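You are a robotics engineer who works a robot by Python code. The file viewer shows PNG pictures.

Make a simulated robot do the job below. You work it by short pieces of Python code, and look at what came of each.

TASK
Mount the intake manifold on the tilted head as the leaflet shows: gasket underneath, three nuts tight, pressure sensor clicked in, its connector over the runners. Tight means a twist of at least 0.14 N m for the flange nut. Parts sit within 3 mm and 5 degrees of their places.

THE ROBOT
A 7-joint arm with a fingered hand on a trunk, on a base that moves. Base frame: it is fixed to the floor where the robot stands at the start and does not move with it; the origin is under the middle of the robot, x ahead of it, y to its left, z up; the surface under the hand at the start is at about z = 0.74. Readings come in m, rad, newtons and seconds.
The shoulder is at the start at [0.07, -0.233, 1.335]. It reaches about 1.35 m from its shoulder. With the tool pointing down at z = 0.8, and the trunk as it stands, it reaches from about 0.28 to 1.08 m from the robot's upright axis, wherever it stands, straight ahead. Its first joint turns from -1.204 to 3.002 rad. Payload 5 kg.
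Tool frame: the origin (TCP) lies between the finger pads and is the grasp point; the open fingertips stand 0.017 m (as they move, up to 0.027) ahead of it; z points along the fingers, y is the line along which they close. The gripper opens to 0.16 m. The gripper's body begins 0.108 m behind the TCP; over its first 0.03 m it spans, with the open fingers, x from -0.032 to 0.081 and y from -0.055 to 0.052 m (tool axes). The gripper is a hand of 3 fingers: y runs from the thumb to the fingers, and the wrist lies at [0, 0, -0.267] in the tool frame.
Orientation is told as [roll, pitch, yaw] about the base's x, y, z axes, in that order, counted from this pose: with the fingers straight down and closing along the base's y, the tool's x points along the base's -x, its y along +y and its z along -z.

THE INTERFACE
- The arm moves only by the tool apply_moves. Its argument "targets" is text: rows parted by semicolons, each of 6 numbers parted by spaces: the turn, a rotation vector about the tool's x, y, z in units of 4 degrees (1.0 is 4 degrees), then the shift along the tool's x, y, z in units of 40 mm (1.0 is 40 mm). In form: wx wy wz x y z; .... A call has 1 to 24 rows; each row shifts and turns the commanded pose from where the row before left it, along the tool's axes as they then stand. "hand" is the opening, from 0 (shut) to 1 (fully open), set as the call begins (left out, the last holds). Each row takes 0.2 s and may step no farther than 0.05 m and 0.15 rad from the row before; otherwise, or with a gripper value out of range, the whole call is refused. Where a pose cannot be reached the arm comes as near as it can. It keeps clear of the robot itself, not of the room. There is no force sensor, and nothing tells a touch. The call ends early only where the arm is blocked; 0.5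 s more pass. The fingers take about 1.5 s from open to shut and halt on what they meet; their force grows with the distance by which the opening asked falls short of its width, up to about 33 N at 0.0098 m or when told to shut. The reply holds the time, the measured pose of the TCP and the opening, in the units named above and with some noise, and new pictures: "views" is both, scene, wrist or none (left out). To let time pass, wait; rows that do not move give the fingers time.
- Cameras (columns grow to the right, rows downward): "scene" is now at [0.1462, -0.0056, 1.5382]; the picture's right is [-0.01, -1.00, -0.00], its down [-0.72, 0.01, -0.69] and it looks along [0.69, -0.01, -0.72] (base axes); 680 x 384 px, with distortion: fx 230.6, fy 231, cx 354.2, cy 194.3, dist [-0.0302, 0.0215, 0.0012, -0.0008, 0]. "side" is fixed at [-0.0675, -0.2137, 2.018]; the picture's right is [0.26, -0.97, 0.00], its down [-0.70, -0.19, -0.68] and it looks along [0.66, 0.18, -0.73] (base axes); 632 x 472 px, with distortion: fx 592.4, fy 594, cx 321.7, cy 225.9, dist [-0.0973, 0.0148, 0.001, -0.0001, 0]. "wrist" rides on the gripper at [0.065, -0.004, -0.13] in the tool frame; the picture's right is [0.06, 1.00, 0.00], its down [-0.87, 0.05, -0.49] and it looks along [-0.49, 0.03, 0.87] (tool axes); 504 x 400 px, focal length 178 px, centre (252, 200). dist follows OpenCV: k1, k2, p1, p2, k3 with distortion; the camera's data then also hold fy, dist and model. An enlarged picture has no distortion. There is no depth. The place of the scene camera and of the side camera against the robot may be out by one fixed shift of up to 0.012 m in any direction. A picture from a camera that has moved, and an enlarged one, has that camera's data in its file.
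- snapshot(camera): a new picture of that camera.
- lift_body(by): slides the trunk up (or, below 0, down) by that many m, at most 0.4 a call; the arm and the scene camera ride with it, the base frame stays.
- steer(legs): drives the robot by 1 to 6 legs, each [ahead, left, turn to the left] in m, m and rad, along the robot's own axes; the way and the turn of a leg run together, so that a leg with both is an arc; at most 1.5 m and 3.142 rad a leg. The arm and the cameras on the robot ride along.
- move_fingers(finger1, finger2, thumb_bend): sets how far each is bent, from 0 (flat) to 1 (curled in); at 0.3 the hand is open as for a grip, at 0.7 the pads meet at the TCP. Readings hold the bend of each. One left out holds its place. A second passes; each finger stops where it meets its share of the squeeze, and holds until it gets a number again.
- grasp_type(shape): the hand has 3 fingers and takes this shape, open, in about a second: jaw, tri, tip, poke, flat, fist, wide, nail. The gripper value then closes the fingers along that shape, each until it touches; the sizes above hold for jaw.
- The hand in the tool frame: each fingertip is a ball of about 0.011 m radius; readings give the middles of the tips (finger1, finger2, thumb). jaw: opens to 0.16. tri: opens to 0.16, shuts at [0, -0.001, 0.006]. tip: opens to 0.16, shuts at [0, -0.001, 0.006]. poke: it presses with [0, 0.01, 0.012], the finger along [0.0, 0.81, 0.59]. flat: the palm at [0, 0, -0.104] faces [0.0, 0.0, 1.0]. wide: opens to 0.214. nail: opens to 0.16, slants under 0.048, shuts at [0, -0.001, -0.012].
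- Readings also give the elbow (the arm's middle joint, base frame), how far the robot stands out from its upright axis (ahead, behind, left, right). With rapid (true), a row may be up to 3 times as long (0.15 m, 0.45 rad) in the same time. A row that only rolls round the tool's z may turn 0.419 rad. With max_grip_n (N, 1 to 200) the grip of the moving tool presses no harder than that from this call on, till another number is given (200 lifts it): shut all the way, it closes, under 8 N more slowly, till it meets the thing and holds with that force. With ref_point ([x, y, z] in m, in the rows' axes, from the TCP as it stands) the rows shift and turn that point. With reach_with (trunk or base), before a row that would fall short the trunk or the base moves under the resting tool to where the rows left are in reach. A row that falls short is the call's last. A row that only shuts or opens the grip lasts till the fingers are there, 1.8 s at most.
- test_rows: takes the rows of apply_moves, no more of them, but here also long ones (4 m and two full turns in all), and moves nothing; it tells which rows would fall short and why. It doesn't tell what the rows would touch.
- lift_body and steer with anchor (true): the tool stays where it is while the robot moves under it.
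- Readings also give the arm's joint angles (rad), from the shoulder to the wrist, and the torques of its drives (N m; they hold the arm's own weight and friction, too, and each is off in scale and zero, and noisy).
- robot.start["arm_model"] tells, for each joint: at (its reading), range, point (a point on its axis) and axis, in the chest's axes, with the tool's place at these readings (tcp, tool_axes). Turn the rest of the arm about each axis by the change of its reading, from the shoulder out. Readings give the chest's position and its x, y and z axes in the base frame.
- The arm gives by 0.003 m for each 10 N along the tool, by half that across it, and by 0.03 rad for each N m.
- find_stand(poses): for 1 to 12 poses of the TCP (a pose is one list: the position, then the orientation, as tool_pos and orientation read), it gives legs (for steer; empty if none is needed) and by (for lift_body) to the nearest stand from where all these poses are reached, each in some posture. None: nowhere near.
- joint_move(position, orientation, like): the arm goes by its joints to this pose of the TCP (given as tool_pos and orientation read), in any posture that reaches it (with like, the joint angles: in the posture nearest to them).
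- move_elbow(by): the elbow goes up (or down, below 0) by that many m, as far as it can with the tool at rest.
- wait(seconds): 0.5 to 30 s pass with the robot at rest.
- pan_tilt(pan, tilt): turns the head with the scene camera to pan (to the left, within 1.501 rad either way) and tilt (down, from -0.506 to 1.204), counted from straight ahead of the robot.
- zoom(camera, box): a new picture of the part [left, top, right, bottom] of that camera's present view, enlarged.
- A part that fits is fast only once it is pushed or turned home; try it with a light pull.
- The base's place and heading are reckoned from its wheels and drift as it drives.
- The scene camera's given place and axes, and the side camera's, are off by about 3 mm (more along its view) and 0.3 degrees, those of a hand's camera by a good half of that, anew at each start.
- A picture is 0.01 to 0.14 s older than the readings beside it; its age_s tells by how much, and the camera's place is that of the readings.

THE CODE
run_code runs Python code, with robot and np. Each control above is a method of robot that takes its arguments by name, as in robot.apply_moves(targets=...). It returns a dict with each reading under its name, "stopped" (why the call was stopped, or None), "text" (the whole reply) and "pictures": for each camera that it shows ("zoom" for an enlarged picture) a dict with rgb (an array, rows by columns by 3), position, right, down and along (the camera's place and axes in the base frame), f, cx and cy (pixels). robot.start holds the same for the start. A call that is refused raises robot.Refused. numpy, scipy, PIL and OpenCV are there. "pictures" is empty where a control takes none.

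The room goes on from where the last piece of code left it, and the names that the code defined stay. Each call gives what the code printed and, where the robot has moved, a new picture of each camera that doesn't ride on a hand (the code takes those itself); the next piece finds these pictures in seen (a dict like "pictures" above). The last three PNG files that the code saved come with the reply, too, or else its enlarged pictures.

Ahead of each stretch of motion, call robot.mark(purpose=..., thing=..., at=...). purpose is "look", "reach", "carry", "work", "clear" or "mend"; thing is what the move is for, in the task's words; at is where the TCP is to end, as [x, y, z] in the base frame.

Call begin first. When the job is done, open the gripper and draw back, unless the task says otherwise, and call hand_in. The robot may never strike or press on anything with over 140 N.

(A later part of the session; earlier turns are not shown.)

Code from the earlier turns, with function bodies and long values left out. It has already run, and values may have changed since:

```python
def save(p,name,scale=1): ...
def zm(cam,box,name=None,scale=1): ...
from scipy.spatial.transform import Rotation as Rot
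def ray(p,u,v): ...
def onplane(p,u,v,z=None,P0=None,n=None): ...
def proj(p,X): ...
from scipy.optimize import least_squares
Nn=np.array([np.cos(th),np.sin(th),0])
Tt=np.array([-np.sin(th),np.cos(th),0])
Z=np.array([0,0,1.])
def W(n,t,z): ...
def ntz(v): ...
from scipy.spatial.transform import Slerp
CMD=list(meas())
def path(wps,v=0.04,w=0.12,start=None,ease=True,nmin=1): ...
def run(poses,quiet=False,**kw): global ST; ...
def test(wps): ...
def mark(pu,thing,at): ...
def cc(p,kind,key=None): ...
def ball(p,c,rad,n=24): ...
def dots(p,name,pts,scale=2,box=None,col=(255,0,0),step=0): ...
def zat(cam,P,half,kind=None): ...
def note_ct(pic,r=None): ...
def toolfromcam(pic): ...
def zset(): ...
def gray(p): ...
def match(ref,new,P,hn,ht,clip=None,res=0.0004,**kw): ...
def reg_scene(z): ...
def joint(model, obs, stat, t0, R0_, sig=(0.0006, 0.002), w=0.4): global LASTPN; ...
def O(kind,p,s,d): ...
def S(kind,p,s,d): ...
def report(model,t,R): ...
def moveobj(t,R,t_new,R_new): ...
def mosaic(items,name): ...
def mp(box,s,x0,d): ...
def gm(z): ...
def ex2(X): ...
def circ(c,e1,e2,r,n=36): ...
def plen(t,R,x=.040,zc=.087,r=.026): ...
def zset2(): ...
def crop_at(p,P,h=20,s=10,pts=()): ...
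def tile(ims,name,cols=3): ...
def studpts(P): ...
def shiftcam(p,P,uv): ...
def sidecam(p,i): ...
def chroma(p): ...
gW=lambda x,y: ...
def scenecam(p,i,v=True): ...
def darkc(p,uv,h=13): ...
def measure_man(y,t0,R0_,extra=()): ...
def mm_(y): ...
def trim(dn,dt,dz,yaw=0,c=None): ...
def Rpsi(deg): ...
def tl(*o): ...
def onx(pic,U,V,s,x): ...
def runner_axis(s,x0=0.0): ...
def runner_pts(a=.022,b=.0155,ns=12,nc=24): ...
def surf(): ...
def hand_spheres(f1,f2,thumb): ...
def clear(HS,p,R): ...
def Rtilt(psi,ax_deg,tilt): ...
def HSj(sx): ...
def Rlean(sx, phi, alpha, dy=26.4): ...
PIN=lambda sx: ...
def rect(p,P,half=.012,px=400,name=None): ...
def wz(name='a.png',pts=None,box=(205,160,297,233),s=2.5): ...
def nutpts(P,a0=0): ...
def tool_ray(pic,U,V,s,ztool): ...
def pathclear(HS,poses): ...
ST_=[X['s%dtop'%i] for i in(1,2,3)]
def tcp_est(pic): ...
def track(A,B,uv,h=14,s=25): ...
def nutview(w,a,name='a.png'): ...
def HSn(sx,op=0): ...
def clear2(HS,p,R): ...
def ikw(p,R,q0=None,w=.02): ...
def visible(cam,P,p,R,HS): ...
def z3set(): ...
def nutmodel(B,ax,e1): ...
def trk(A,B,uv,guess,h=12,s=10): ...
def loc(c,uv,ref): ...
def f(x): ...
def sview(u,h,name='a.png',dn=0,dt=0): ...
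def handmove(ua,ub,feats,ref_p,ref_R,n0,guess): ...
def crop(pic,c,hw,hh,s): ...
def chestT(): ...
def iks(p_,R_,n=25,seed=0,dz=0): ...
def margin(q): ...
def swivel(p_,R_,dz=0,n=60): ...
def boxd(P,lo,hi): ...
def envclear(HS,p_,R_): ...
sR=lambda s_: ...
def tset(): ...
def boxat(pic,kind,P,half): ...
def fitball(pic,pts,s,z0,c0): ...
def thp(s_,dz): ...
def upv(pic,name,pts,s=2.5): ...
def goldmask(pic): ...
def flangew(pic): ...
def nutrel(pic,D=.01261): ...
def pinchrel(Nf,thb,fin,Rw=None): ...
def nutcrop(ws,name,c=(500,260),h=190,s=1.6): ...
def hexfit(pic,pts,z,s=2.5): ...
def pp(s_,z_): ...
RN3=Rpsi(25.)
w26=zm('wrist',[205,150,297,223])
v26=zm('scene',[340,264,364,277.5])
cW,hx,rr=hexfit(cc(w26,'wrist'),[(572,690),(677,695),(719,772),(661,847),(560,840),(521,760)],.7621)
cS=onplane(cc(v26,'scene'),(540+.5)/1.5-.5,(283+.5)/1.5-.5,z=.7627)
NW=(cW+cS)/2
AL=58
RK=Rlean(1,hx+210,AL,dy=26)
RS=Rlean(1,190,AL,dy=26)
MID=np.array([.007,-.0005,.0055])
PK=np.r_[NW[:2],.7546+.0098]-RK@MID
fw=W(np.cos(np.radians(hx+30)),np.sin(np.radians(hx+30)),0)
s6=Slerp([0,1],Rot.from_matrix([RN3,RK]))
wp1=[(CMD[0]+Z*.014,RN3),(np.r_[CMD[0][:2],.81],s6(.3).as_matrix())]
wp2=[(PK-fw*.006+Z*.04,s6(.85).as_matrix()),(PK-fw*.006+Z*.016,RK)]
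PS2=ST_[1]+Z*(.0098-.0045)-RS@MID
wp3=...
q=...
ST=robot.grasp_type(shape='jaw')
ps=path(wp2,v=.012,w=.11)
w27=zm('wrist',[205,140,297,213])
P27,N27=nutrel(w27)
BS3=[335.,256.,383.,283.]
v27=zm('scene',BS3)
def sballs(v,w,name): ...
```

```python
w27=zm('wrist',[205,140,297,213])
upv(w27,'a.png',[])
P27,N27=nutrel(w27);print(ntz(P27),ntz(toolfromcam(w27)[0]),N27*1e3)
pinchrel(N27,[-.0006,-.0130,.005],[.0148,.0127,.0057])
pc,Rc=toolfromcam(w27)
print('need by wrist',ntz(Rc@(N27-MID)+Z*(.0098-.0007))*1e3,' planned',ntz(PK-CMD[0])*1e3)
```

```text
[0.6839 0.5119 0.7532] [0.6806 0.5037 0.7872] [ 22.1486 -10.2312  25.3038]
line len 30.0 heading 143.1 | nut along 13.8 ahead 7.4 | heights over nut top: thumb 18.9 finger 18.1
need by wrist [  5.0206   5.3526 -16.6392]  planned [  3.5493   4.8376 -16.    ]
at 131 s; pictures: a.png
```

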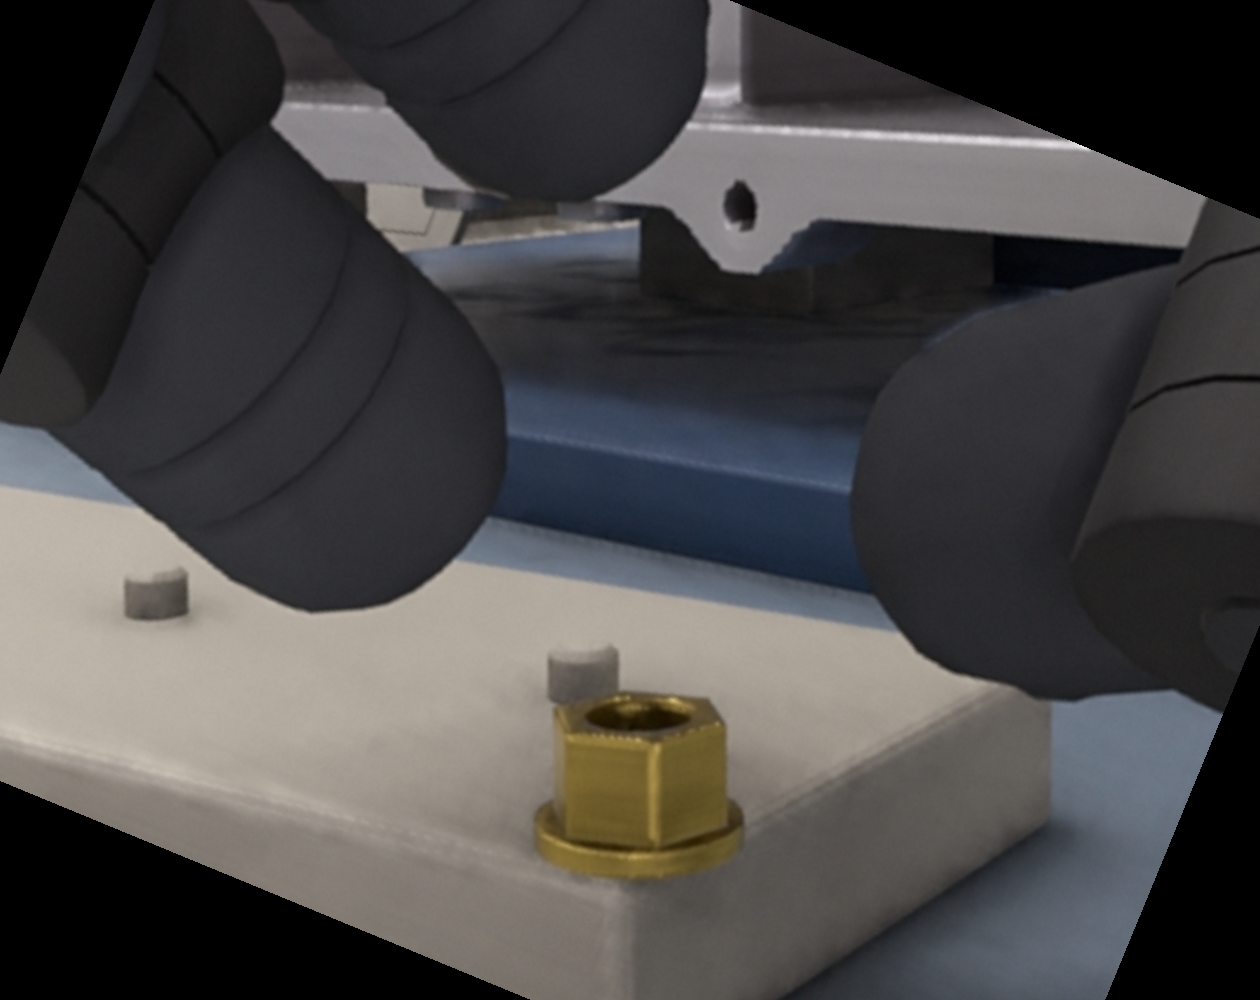

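```python
c11=CMD[0].copy();d=W(.0044,.0051,-.014)
r=run([(c11+d*[.3,.3,.15],RK),(c11+d*[.75,.75,.45],RK),(c11+d*[1,1,.8],RK),(c11+d,RK)])
w28=zm('wrist',[205,150,297,223]);note_ct(w28)
upv(w28,'a.png',[])
P28,N28=nutrel(w28);print(ntz(P28),ntz(toolfromcam(w28)[0]),N28*1e3)
pinchrel(N28,[-.0006,-.0130,.005],[.0148,.0127,.0057])
pc,Rc=toolfromcam(w28)
print('need by wrist',ntz(Rc@(N28-MID)+Z*(.0103-.0007))*1e3,' planned',ntz(PK-CMD[0])*1e3)
v28=zm('scene',BS3);sballs(v28,w28,'b.png')
```

```text
t 132.6 stopped None ntz [0.6859 0.5072 0.7739] err mm [-0.11 -0.36 -0.77] rot mrad [ 0.5 -1.9 -6.1] w 0.0103
  q [0.915, 0.92, -1.948, 2.269, 0.323, -0.576, -0.209] tq [24.4, 14.76, 16.5, 19.38, 2.47, 0.38, 0.47] 
  tips [[0.015, 0.0162, 0.0059], [-0.0151, 0.0153, 0.0054], [-0.0003, -0.0167, 0.0044]] bend [0.67, 0.67, 0.68]
[0.6858 0.5114 0.7531] [0.6869 0.5074 0.7723] [14.5992 -4.5865 12.363 ]
line len 30.0 heading 143.1 | nut along 14.9 ahead 1.3 | heights over nut top: thumb 4.1 finger 3.3
need by wrist [ 0.5704  1.1668 -1.3481]  planned [-0.8507 -0.2624 -2.    ]
at 133 s; pictures: scene, side, a.png, b.png
```

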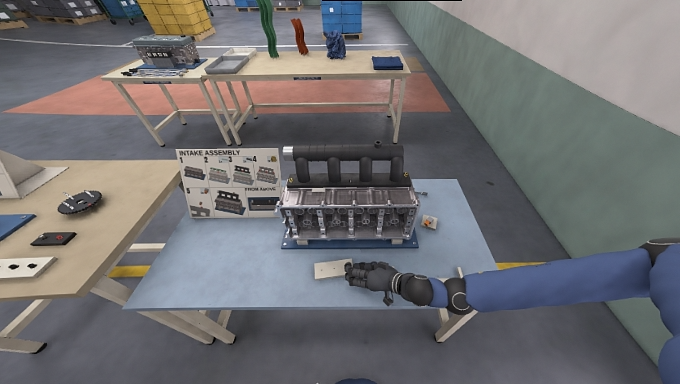

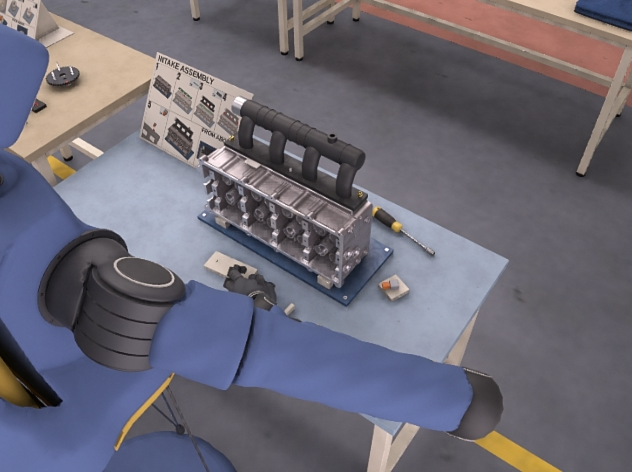

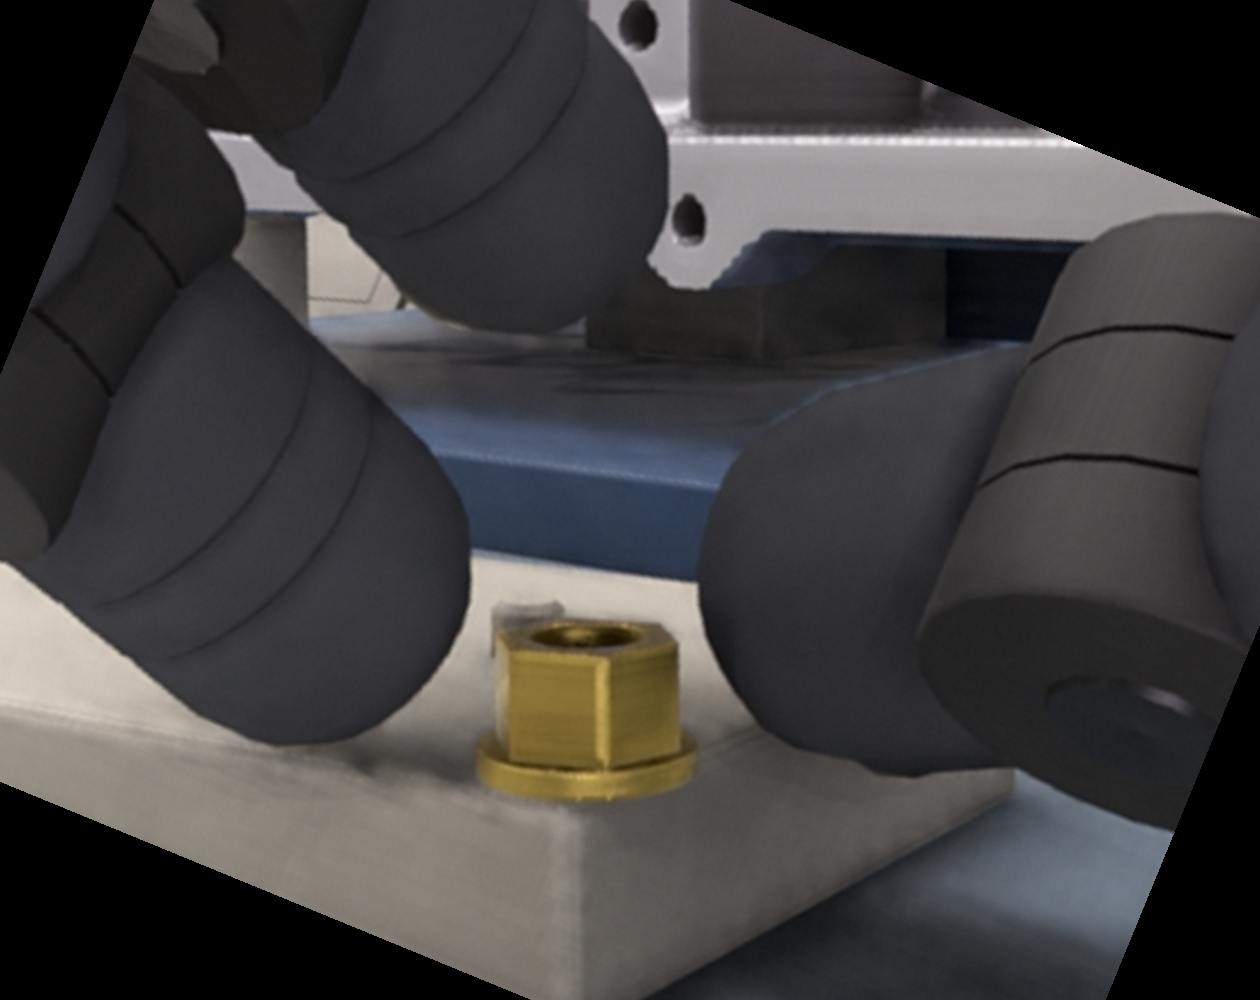

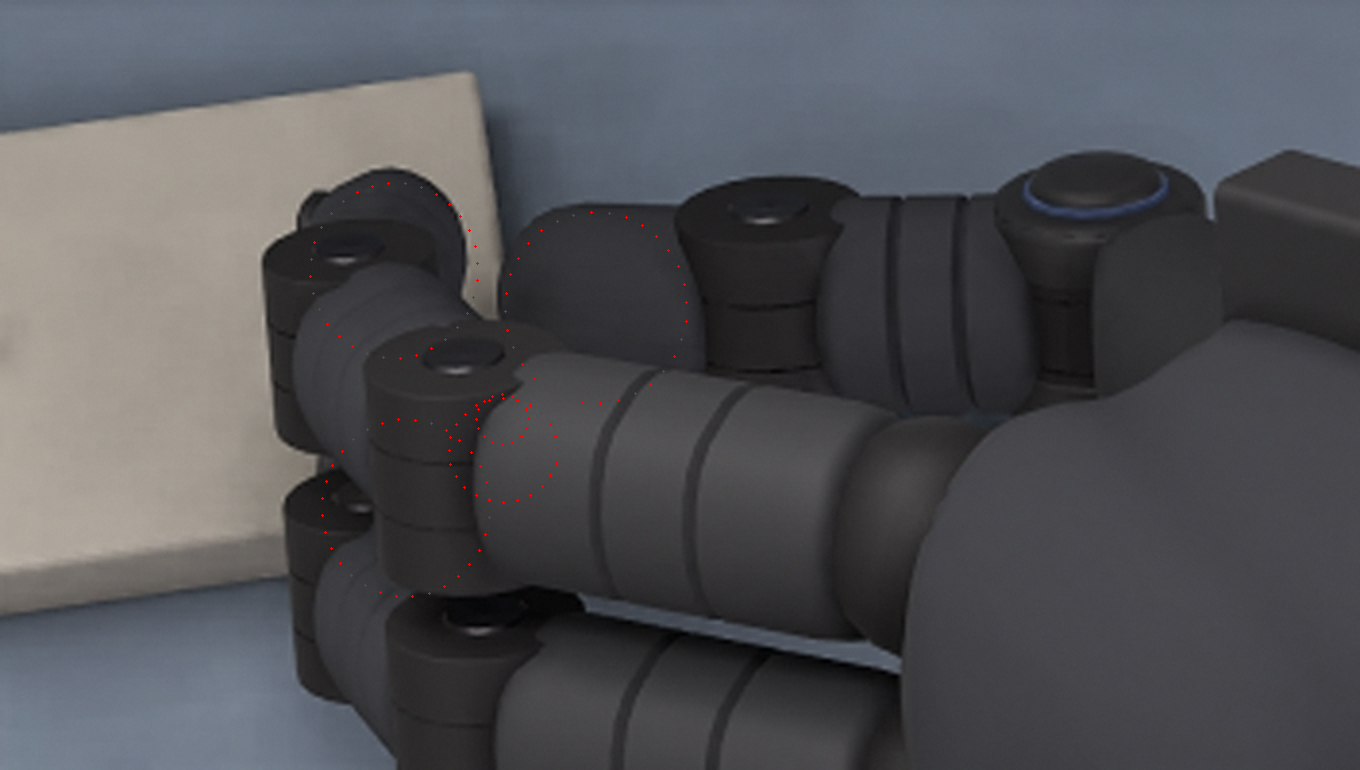

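```python
wd=zm('wrist',[170,120,350,263]);upv(wd,'a.png',[],2.5);save(wd,'b.png',2.5)
sd=zat('side',NW,25);dots(sd,'c.png',nutpts(np.r_[NW[:2],.7631]),2)
```

```text
at 133 s; pictures: a.png, b.png, c.png
```

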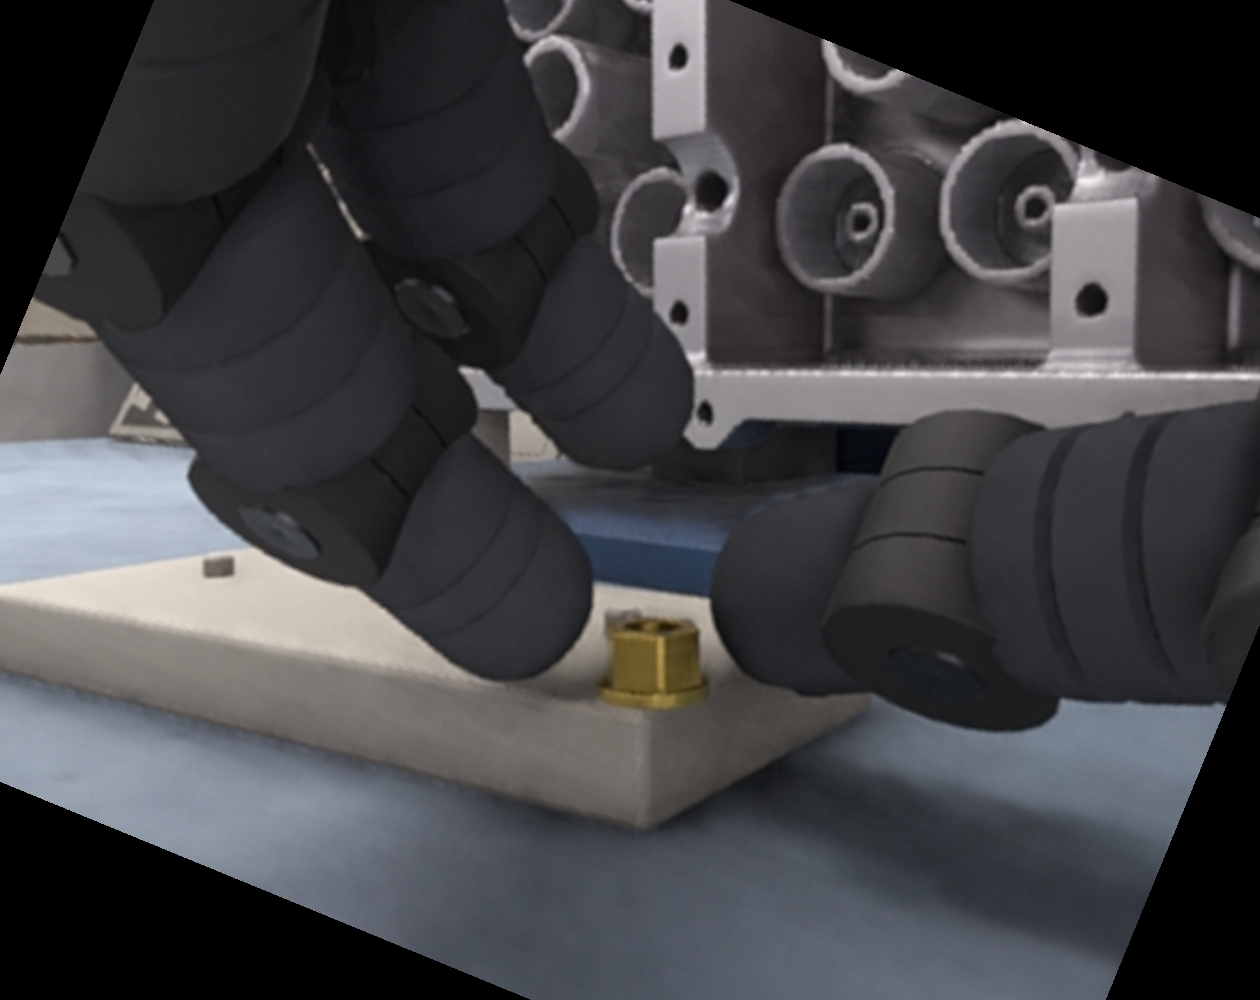

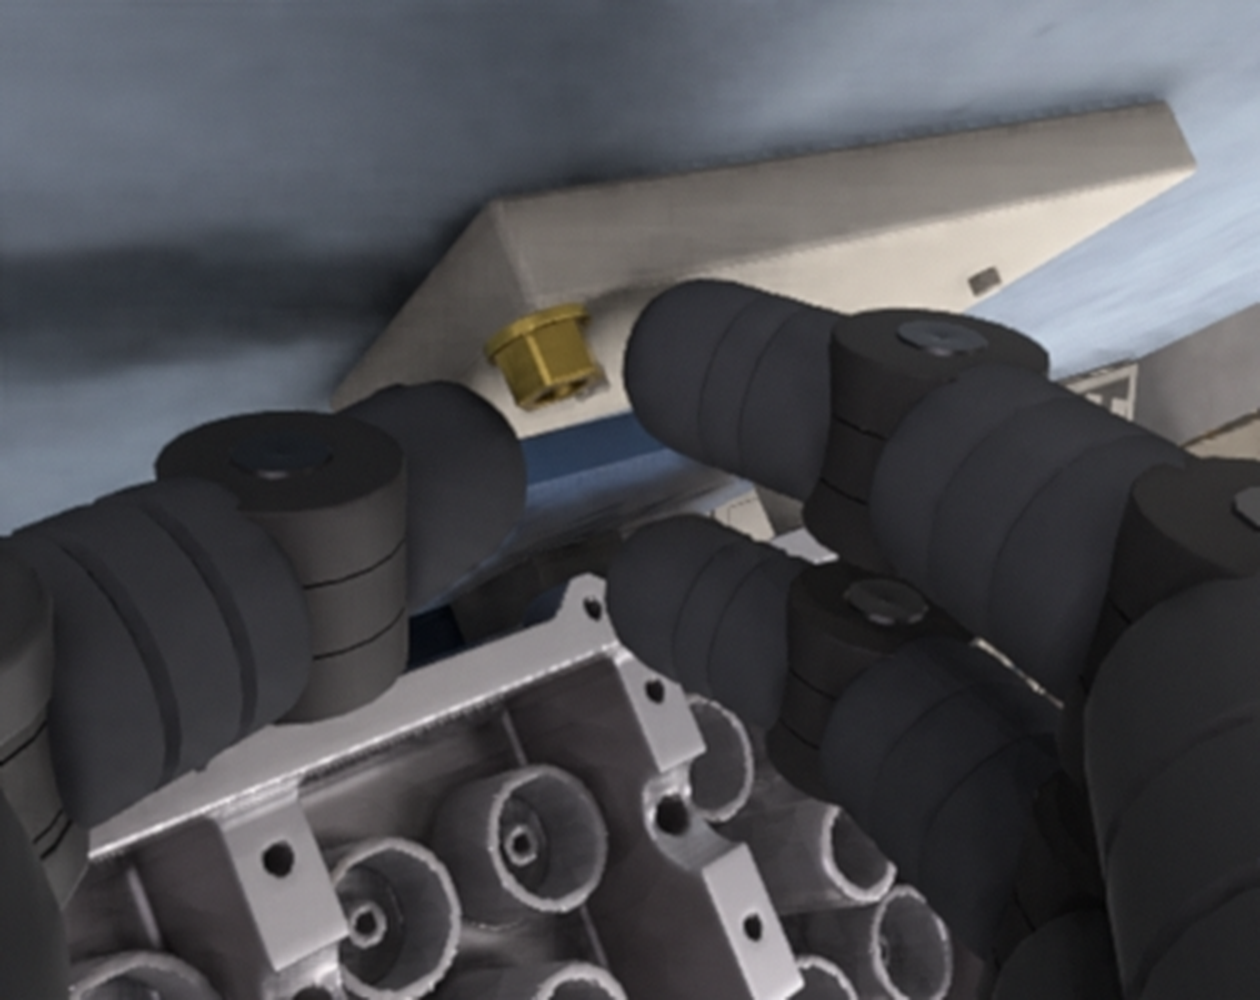

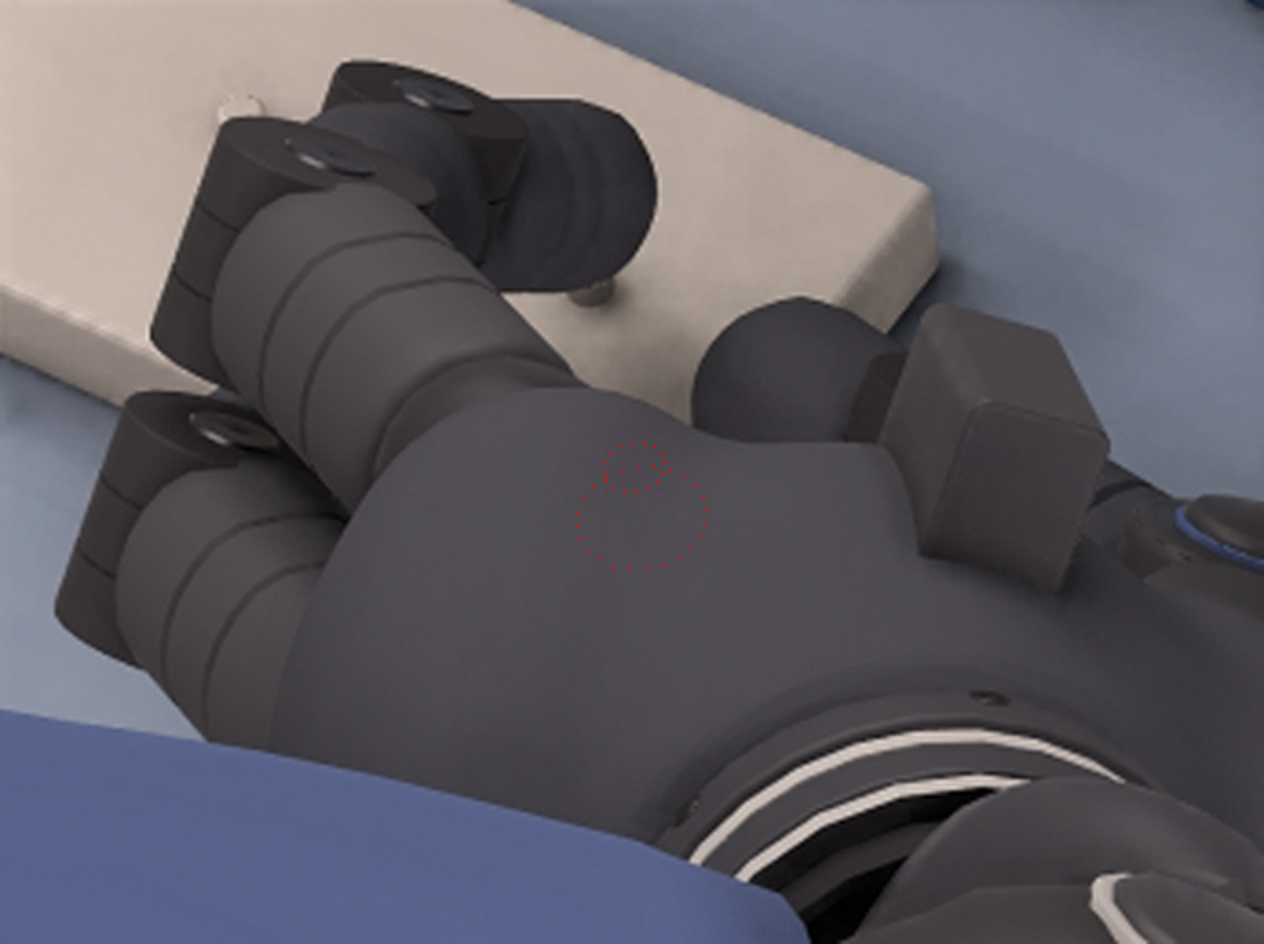

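```python
cwd=cc(wd,'wrist')
def az(pic,U,V,s=2.5):
    o,d=ray(pic,(U+.5)/s-.5,(V+.5)/s-.5);return np.arctan2(d@Tt,d@Nn)
# tray frame: x along near edge to the left, y away; origin near right corner
obsA=[((139.6,.4),az(cwd,1183,133)),((.35,.35),az(cwd,508,243)),((115,30),az(cwd,985,281))]
# from the upright crop of w28: far right corner and pin 3 (columns there are bearings)
c28=cc(w28,'wrist')
a=proj(c28,w28['position']+np.array(w28['along'])*.15+Z*.01)-proj(c28,w28['position']+np.array(w28['along'])*.15);ang=np.arctan2(a[0],-a[1])
def unrot(x,y,ang=ang):
    dx,dy=x-629.5,y-499.5;return 629.5+dx*np.cos(ang)-dy*np.sin(ang),499.5+dx*np.sin(ang)+dy*np.cos(ang)
obsA+=[((.4,59.6),az(c28,*unrot(1013,790))),((25,30),az(c28,*unrot(528,612)))]
azN=az(c28,*unrot(586.5,770))
def f(x): return [(x[2]-np.arctan2(P[1]-x[1],P[0]-x[0])-a_)*1e3 for P,a_ in obsA]
s_=least_squares(f,[-85,-115,np.radians(98)]);print(s_.x[:2],np.degrees(s_.x[2]),np.round(s_.fun,2))
# nut against the tray in the top view w26
c26=cc(w26,'wrist');G=lambda U,V,z:onplane(c26,(U+.5)/2.5-.5,(V+.5)/2.5-.5,z=z)
zb=.754-.0135
A_,B_=G(630,502,zb),G(820,568,zb);C_,D_=G(598,515,zb),G(410,990,zb)
def dist(P,A,B): e=(B-A)[:2]/np.linalg.norm((B-A)[:2]);r_=(P-A)[:2];return abs(r_[0]*e[1]-r_[1]*e[0])*1e3
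A2,B2=G(700,622,.754),G(920,692,.754);C2,D2=G(515,830,.754),G(445,985,.754)
print(dist(cW,A_,B_),dist(cW,C_,D_),dist(cW,A2,B2),dist(cW,C2,D2))
bear=s_.x[2]-azN;e=np.array([np.cos(bear),np.sin(bear)])
for nut in([4.5,5.5],):
    r_=np.array(nut)-s_.x[:2];print('range',r_@e,'miss',r_[0]*e[1]-r_[1]*e[0])
print('range by width',np.linalg.norm((P28-c28['position'])[:2])*1e3)
```

```text
[ -77.4797 -109.6864] 97.96707247697782 [ 0.02  0.01 -0.02  0.01 -0.02]
6.435851608673993 3.3700646813466943 6.516082035831766 2.5171564368211903
range 141.37444915890902 miss 1.3587014097943353
range by width 144.9572193012525
at 133 s; pictures: none, as the robot has not moved
```

```python
r=run([(CMD[0]+W(-.0008,-.0005,-.0003),RK),(CMD[0]+W(-.0014,-.0009,-.0013),RK)])
w29=zm('wrist',[205,150,297,223]);note_ct(w29);wd2=zm('wrist',[170,120,350,263])
upv(w29,'a.png',[])
def resect(w,wd_):
    c_,cd=cc(w,'wrist'),cc(wd_,'wrist');ob=[]
    for P,(U,V),h in[((139.6,.4),(1183,133),9),((115,30),(985,281),8),((.35,.35),(496,207),9)]:
        uv0=np.array([(U+.5)/2.5-.5,(V+.5)/2.5-.5]);uv,c=trk(wd,wd_,uv0,(0,0),h,14);a0=az(cwd,U,V);a1=az(cd,*((uv+.5)*2.5-.5));ob.append((P,dict(obsA)[P]+a1-a0,c))
    for P,uvw,h in[((25,30),unrot(528,606),9),((.4,59.6),unrot(1010,812),8)]:
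        uv0=(np.array(uvw)+.5)/2.5-.5;uv,c=trk(w28,w,uv0,(0,0),h,14);ob.append((P,dict(obsA)[P]+az(c_,*((uv+.5)*2.5-.5))-az(c28,*uvw),c))
    s2_=least_squares(lambda x:[(x[2]-np.arctan2(P[1]-x[1],P[0]-x[0])-a_)*1e3 for P,a_,c in ob],s_.x);print('cam',s2_.x[:2],np.round(s2_.fun,2),[round(o[2],2) for o in ob])
    return np.linalg.norm(np.array([3.3,6.4])-s2_.x[:2])
rg=resect(w29,wd2)
wa,az_,el,o=flangew(w29);print('range',rg,'D',2*rg*np.sin(wa/2));wa8=flangew(w28)[0];print(2*141.4*np.sin(wa8/2))
DF=.0123
P29,N29=nutrel(w29,DF);pinchrel(N29,[-.0006,-.0130,.005],[.0148,.0127,.0057])
P29,N29=nutrel(w29,2*rg*np.sin(wa/2)/1e3);pinchrel(N29,[-.0006,-.0130,.005],[.0148,.0127,.0057])
```

```text
t 133.4 stopped None ntz [0.6842 0.5081 0.7734] err mm [-0.46  1.49  0.03] rot mrad [ 1.1 -0.9 -6.4] w 0.0103
  q [0.923, 0.916, -1.967, 2.269, 0.335, -0.576, -0.211] tq [25.01, 13.82, 16.65, 19.77, 2.45, 0.52, 0.45] 
  tips [[0.015, 0.0162, 0.0059], [-0.0151, 0.0153, 0.0054], [-0.0003, -0.0167, 0.0044]] bend [0.67, 0.67, 0.68]
cam [ -77.5438 -113.4221] [-0.12  0.49  0.47 -1.15  0.32] [0.99, 0.97, 0.98, 0.98, 0.7]
range 144.54425256864627 D 12.426738132094446
12.300553284582724
line len 30.0 heading 143.1 | nut along 14.0 ahead -0.7 | heights over nut top: thumb 2.5 finger 1.7
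line len 30.0 heading 143.1 | nut along 13.7 ahead 0.7 | heights over nut top: thumb 2.9 finger 2.1
at 133 s; pictures: scene, side, a.png
```

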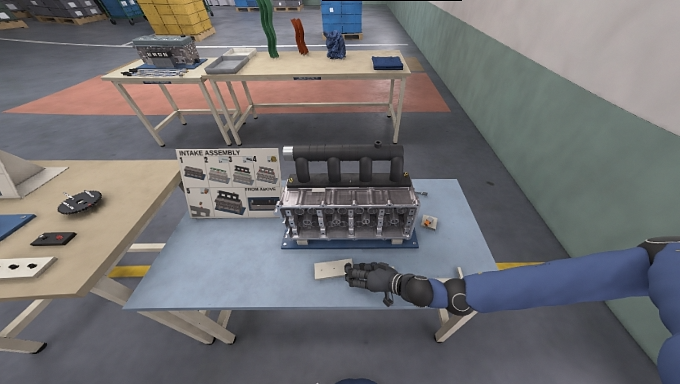

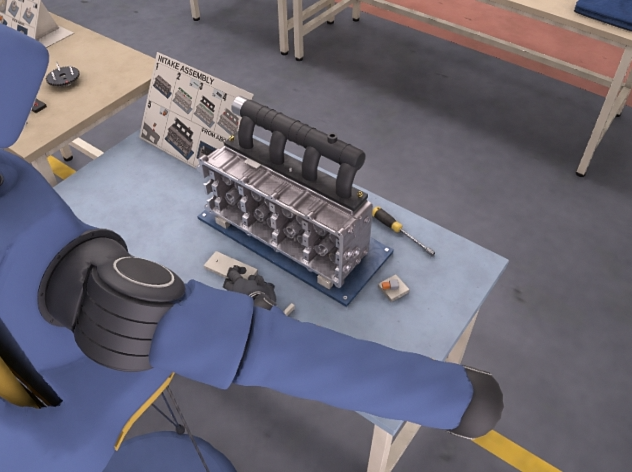

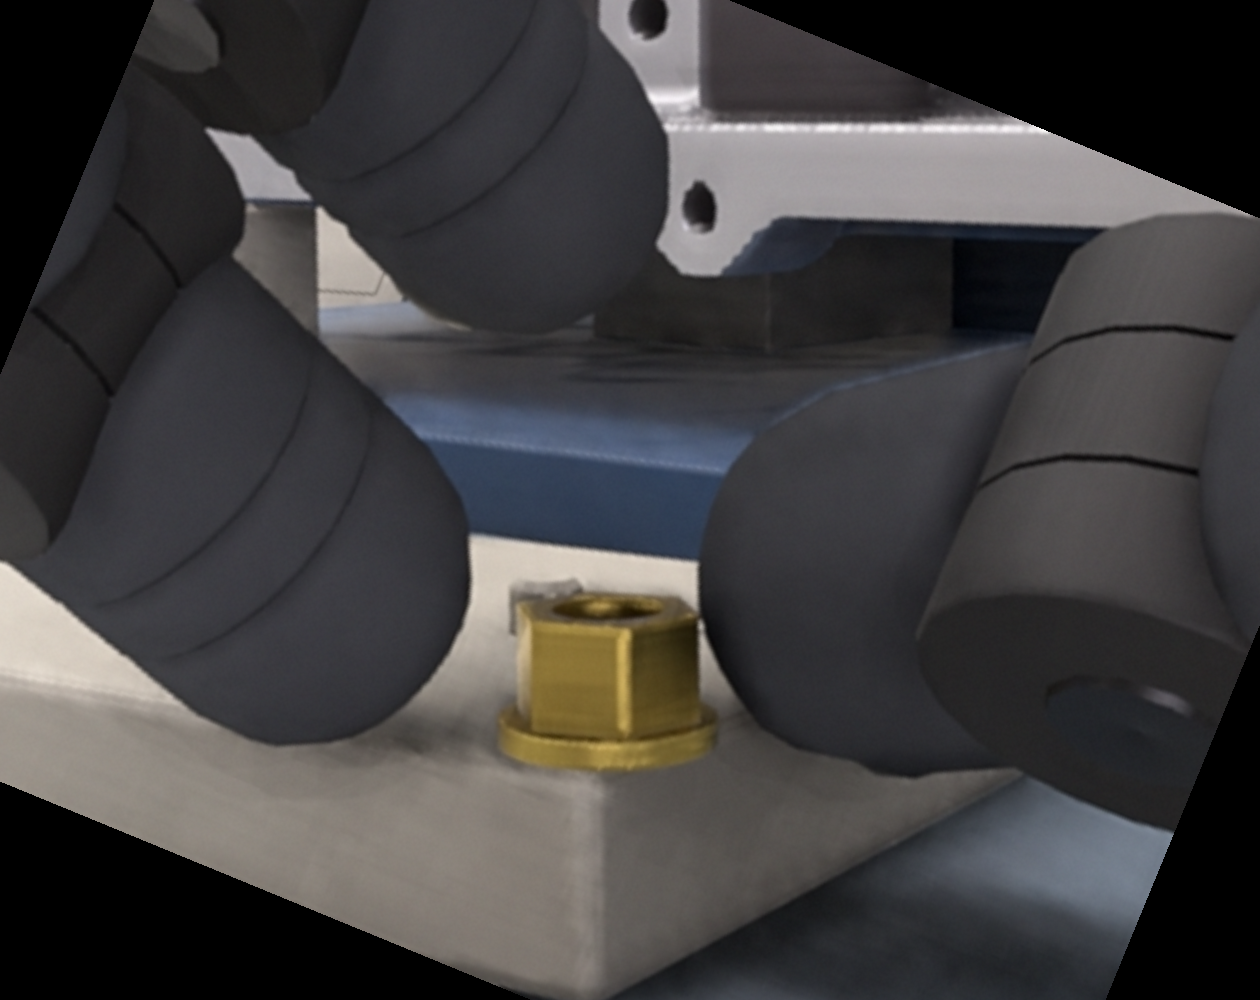

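```python
r=run([(CMD[0].copy(),RK)],hand=0,max_grip_n=5)
w30=zm('wrist',[205,150,297,223]);note_ct(w30)
upv(w30,'a.png',[])
pinchrel(nutrel(w30,.01236)[1],ST['fingertips'][2],ST['fingertips'][0])
```

```text
t 134.3 stopped None ntz [0.6843 0.5081 0.7738] err mm [-0.33  1.43  0.43] rot mrad [ 0.4 -0.9 -5.1] w 0.001
  q [0.925, 0.916, -1.965, 2.269, 0.335, -0.578, -0.211] tq [24.37, 14.0, 16.42, 19.72, 2.11, 0.4, 0.25] 
  tips [[0.0147, 0.0131, 0.0074], [-0.0149, 0.0083, 0.0051], [-0.0003, -0.0113, 0.0054]] bend [0.69, 0.71, 0.7]
line len 28.7 heading 141.2 | nut along 14.5 ahead -2.0 | heights over nut top: thumb 2.2 finger 0.5
at 134 s; pictures: scene, side, a.png
```

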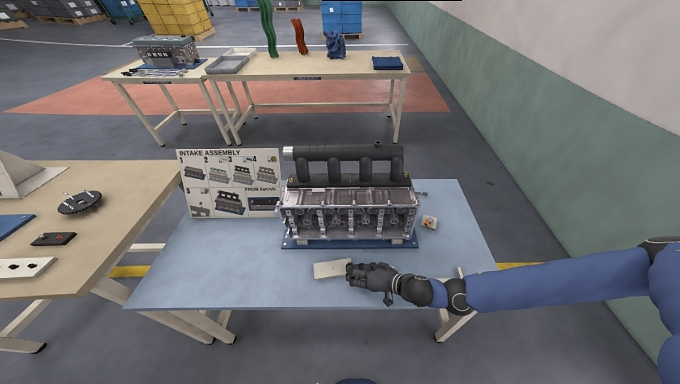

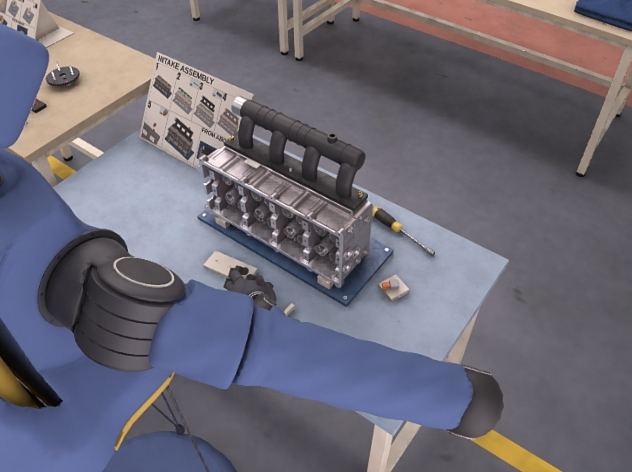

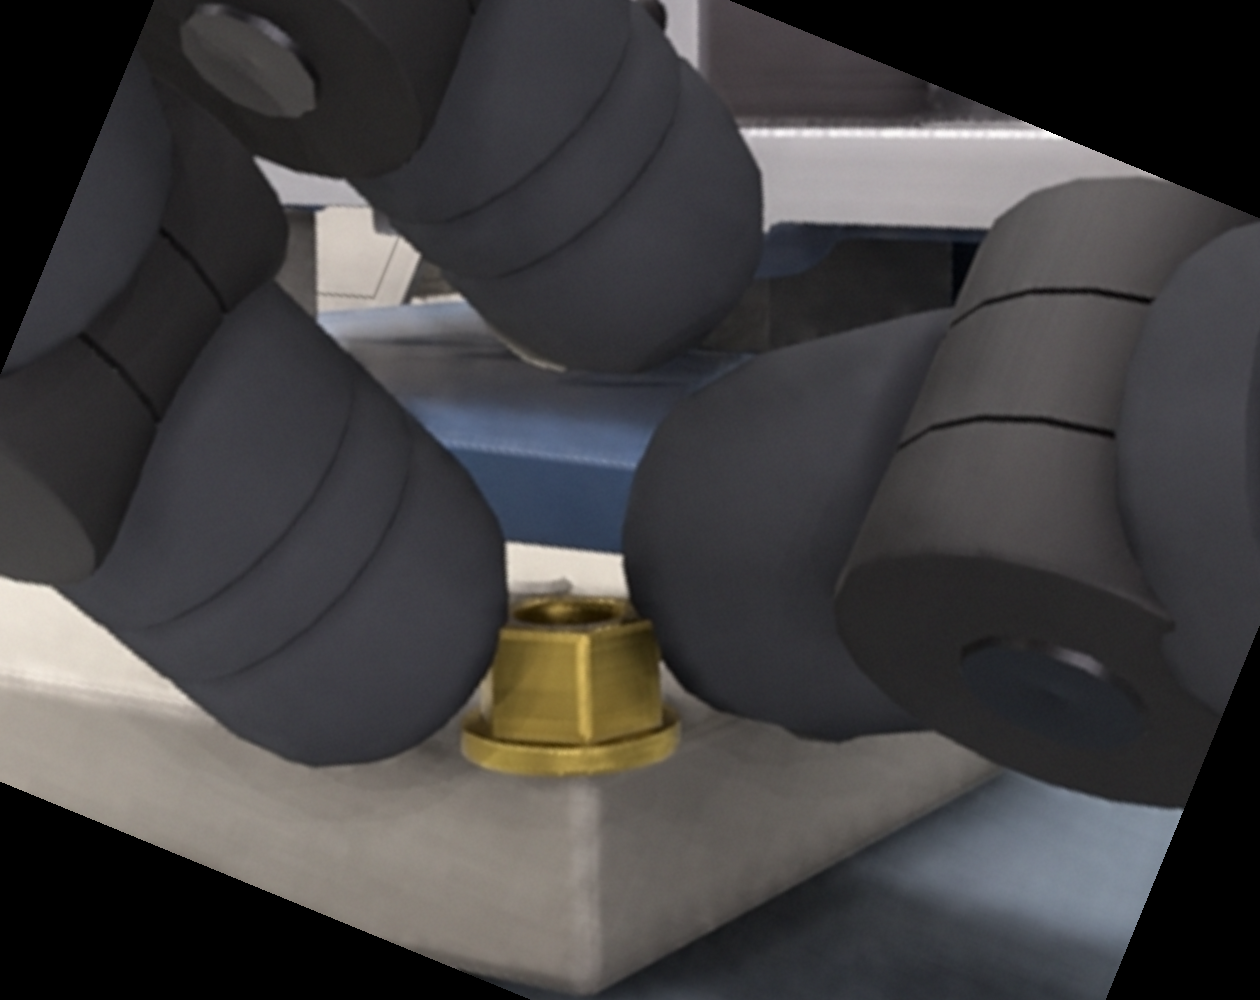

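```python
mark('carry','last flange nut to the middle stud',PS2)
c12=CMD[0].copy()
r=run([(c12+Z*.003+fw*.0005,RK),(c12+Z*.009+fw*.004,RK)])
w31=zm('wrist',[205,150,297,223]);note_ct(w31)
upv(w31,'a.png',[])
pinchrel(nutrel(w31,.01236)[1],ST['fingertips'][2],ST['fingertips'][0])
nutcrop([w30,w31],'b.png',c=(620,330),h=190)
```

```text
t 135.1 stopped None ntz [0.6858 0.5118 0.7816] err mm [-1.23  1.97 -0.77] rot mrad [ 0.4 -0.9 -4.1] w 0.0013
  q [0.934, 0.915, -1.958, 2.281, 0.321, -0.593, -0.201] tq [25.05, 14.74, 16.34, 18.64, 2.47, 0.49, 0.38] 
  tips [[0.014, 0.0087, 0.0058], [-0.0146, 0.0082, 0.0057], [-0.0006, -0.0098, 0.0028]] bend [0.71, 0.71, 0.71]
line len 23.3 heading 141.9 | nut along 0.9 ahead -13.1 | heights over nut top: thumb 23.8 finger 19.3
at 135 s; pictures: scene, side, a.png, b.png
```

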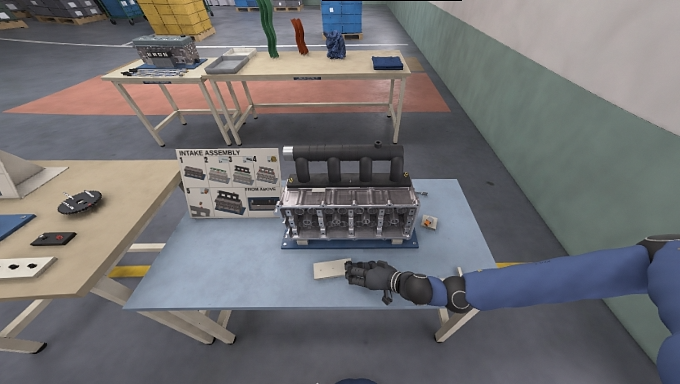

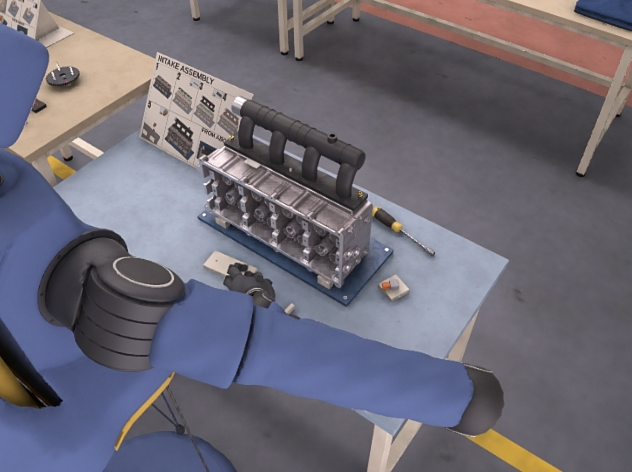

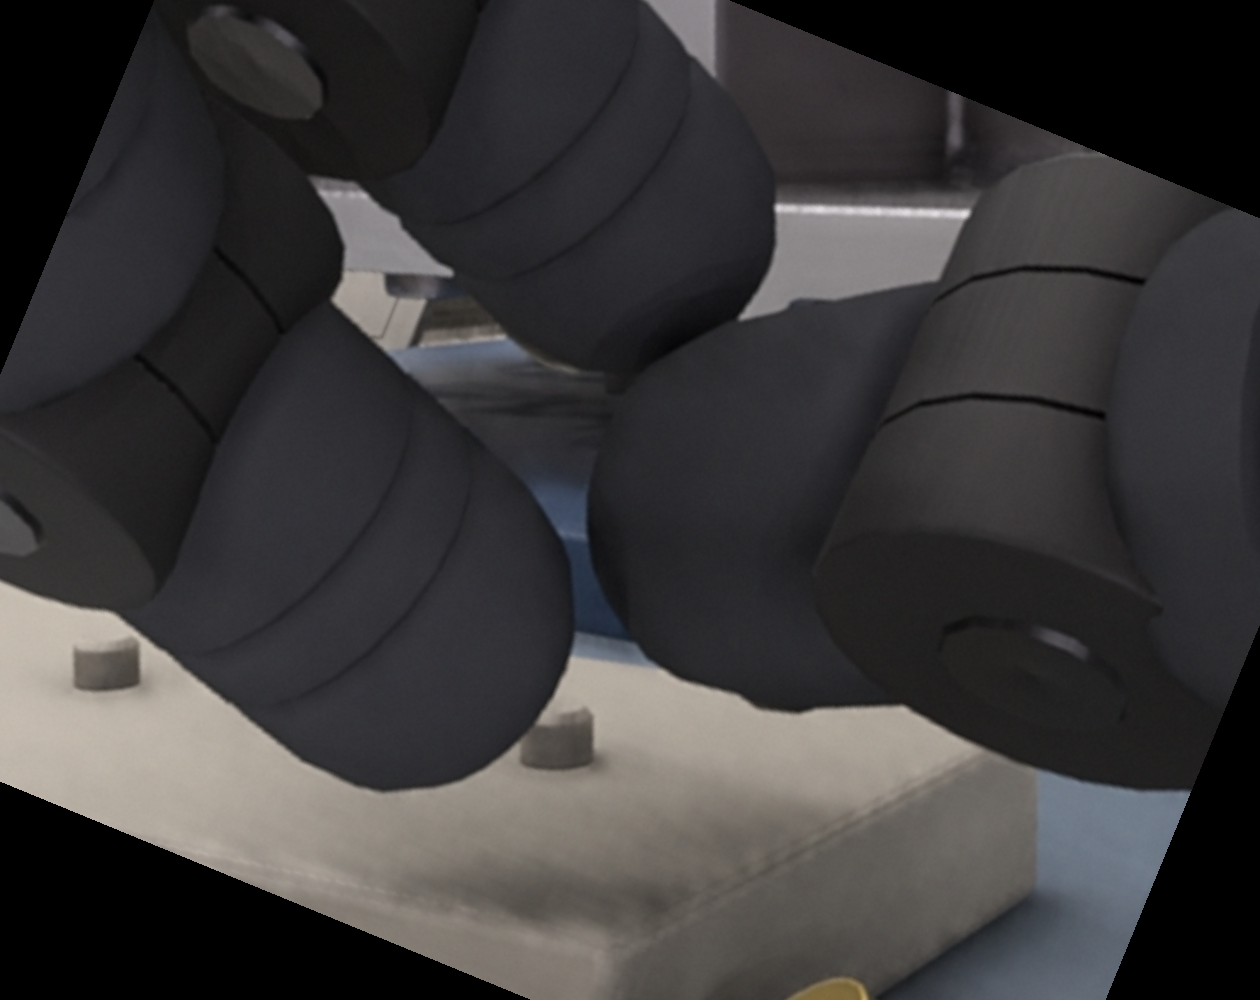

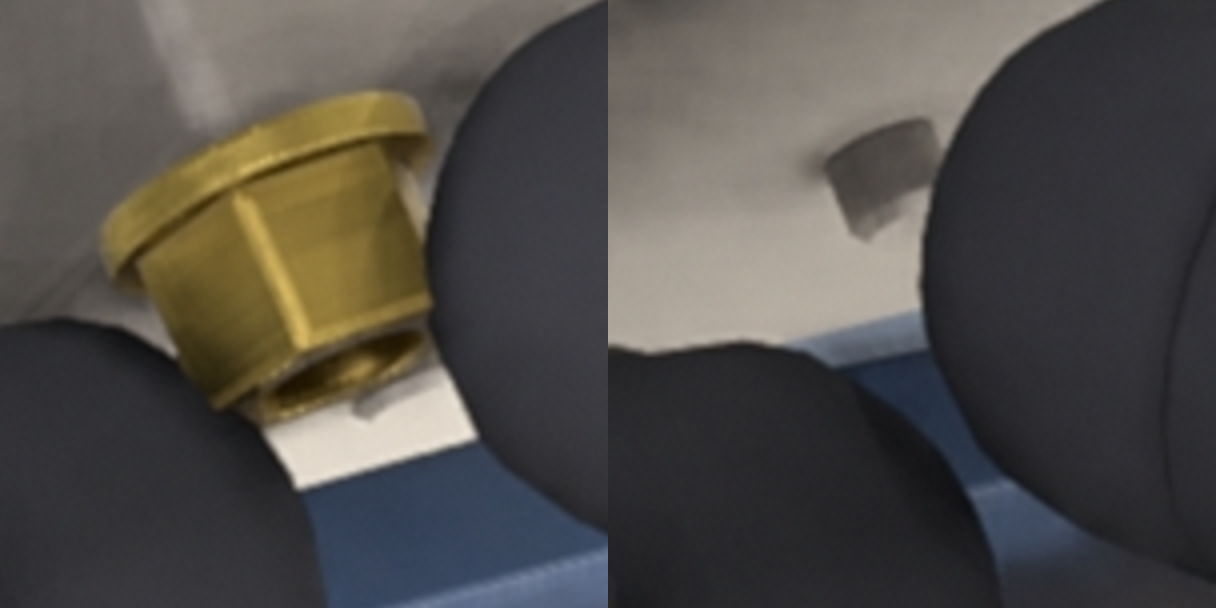

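```python
w32=zm('wrist',[185,105,277,178]);note_ct(w32);upv(w32,'a.png',[])
v32=zm('scene',BS3);save(v32,'b.png',2)
save(w32,'c.png',2.5)
```

```text
at 135 s; pictures: a.png, b.png, c.png
```

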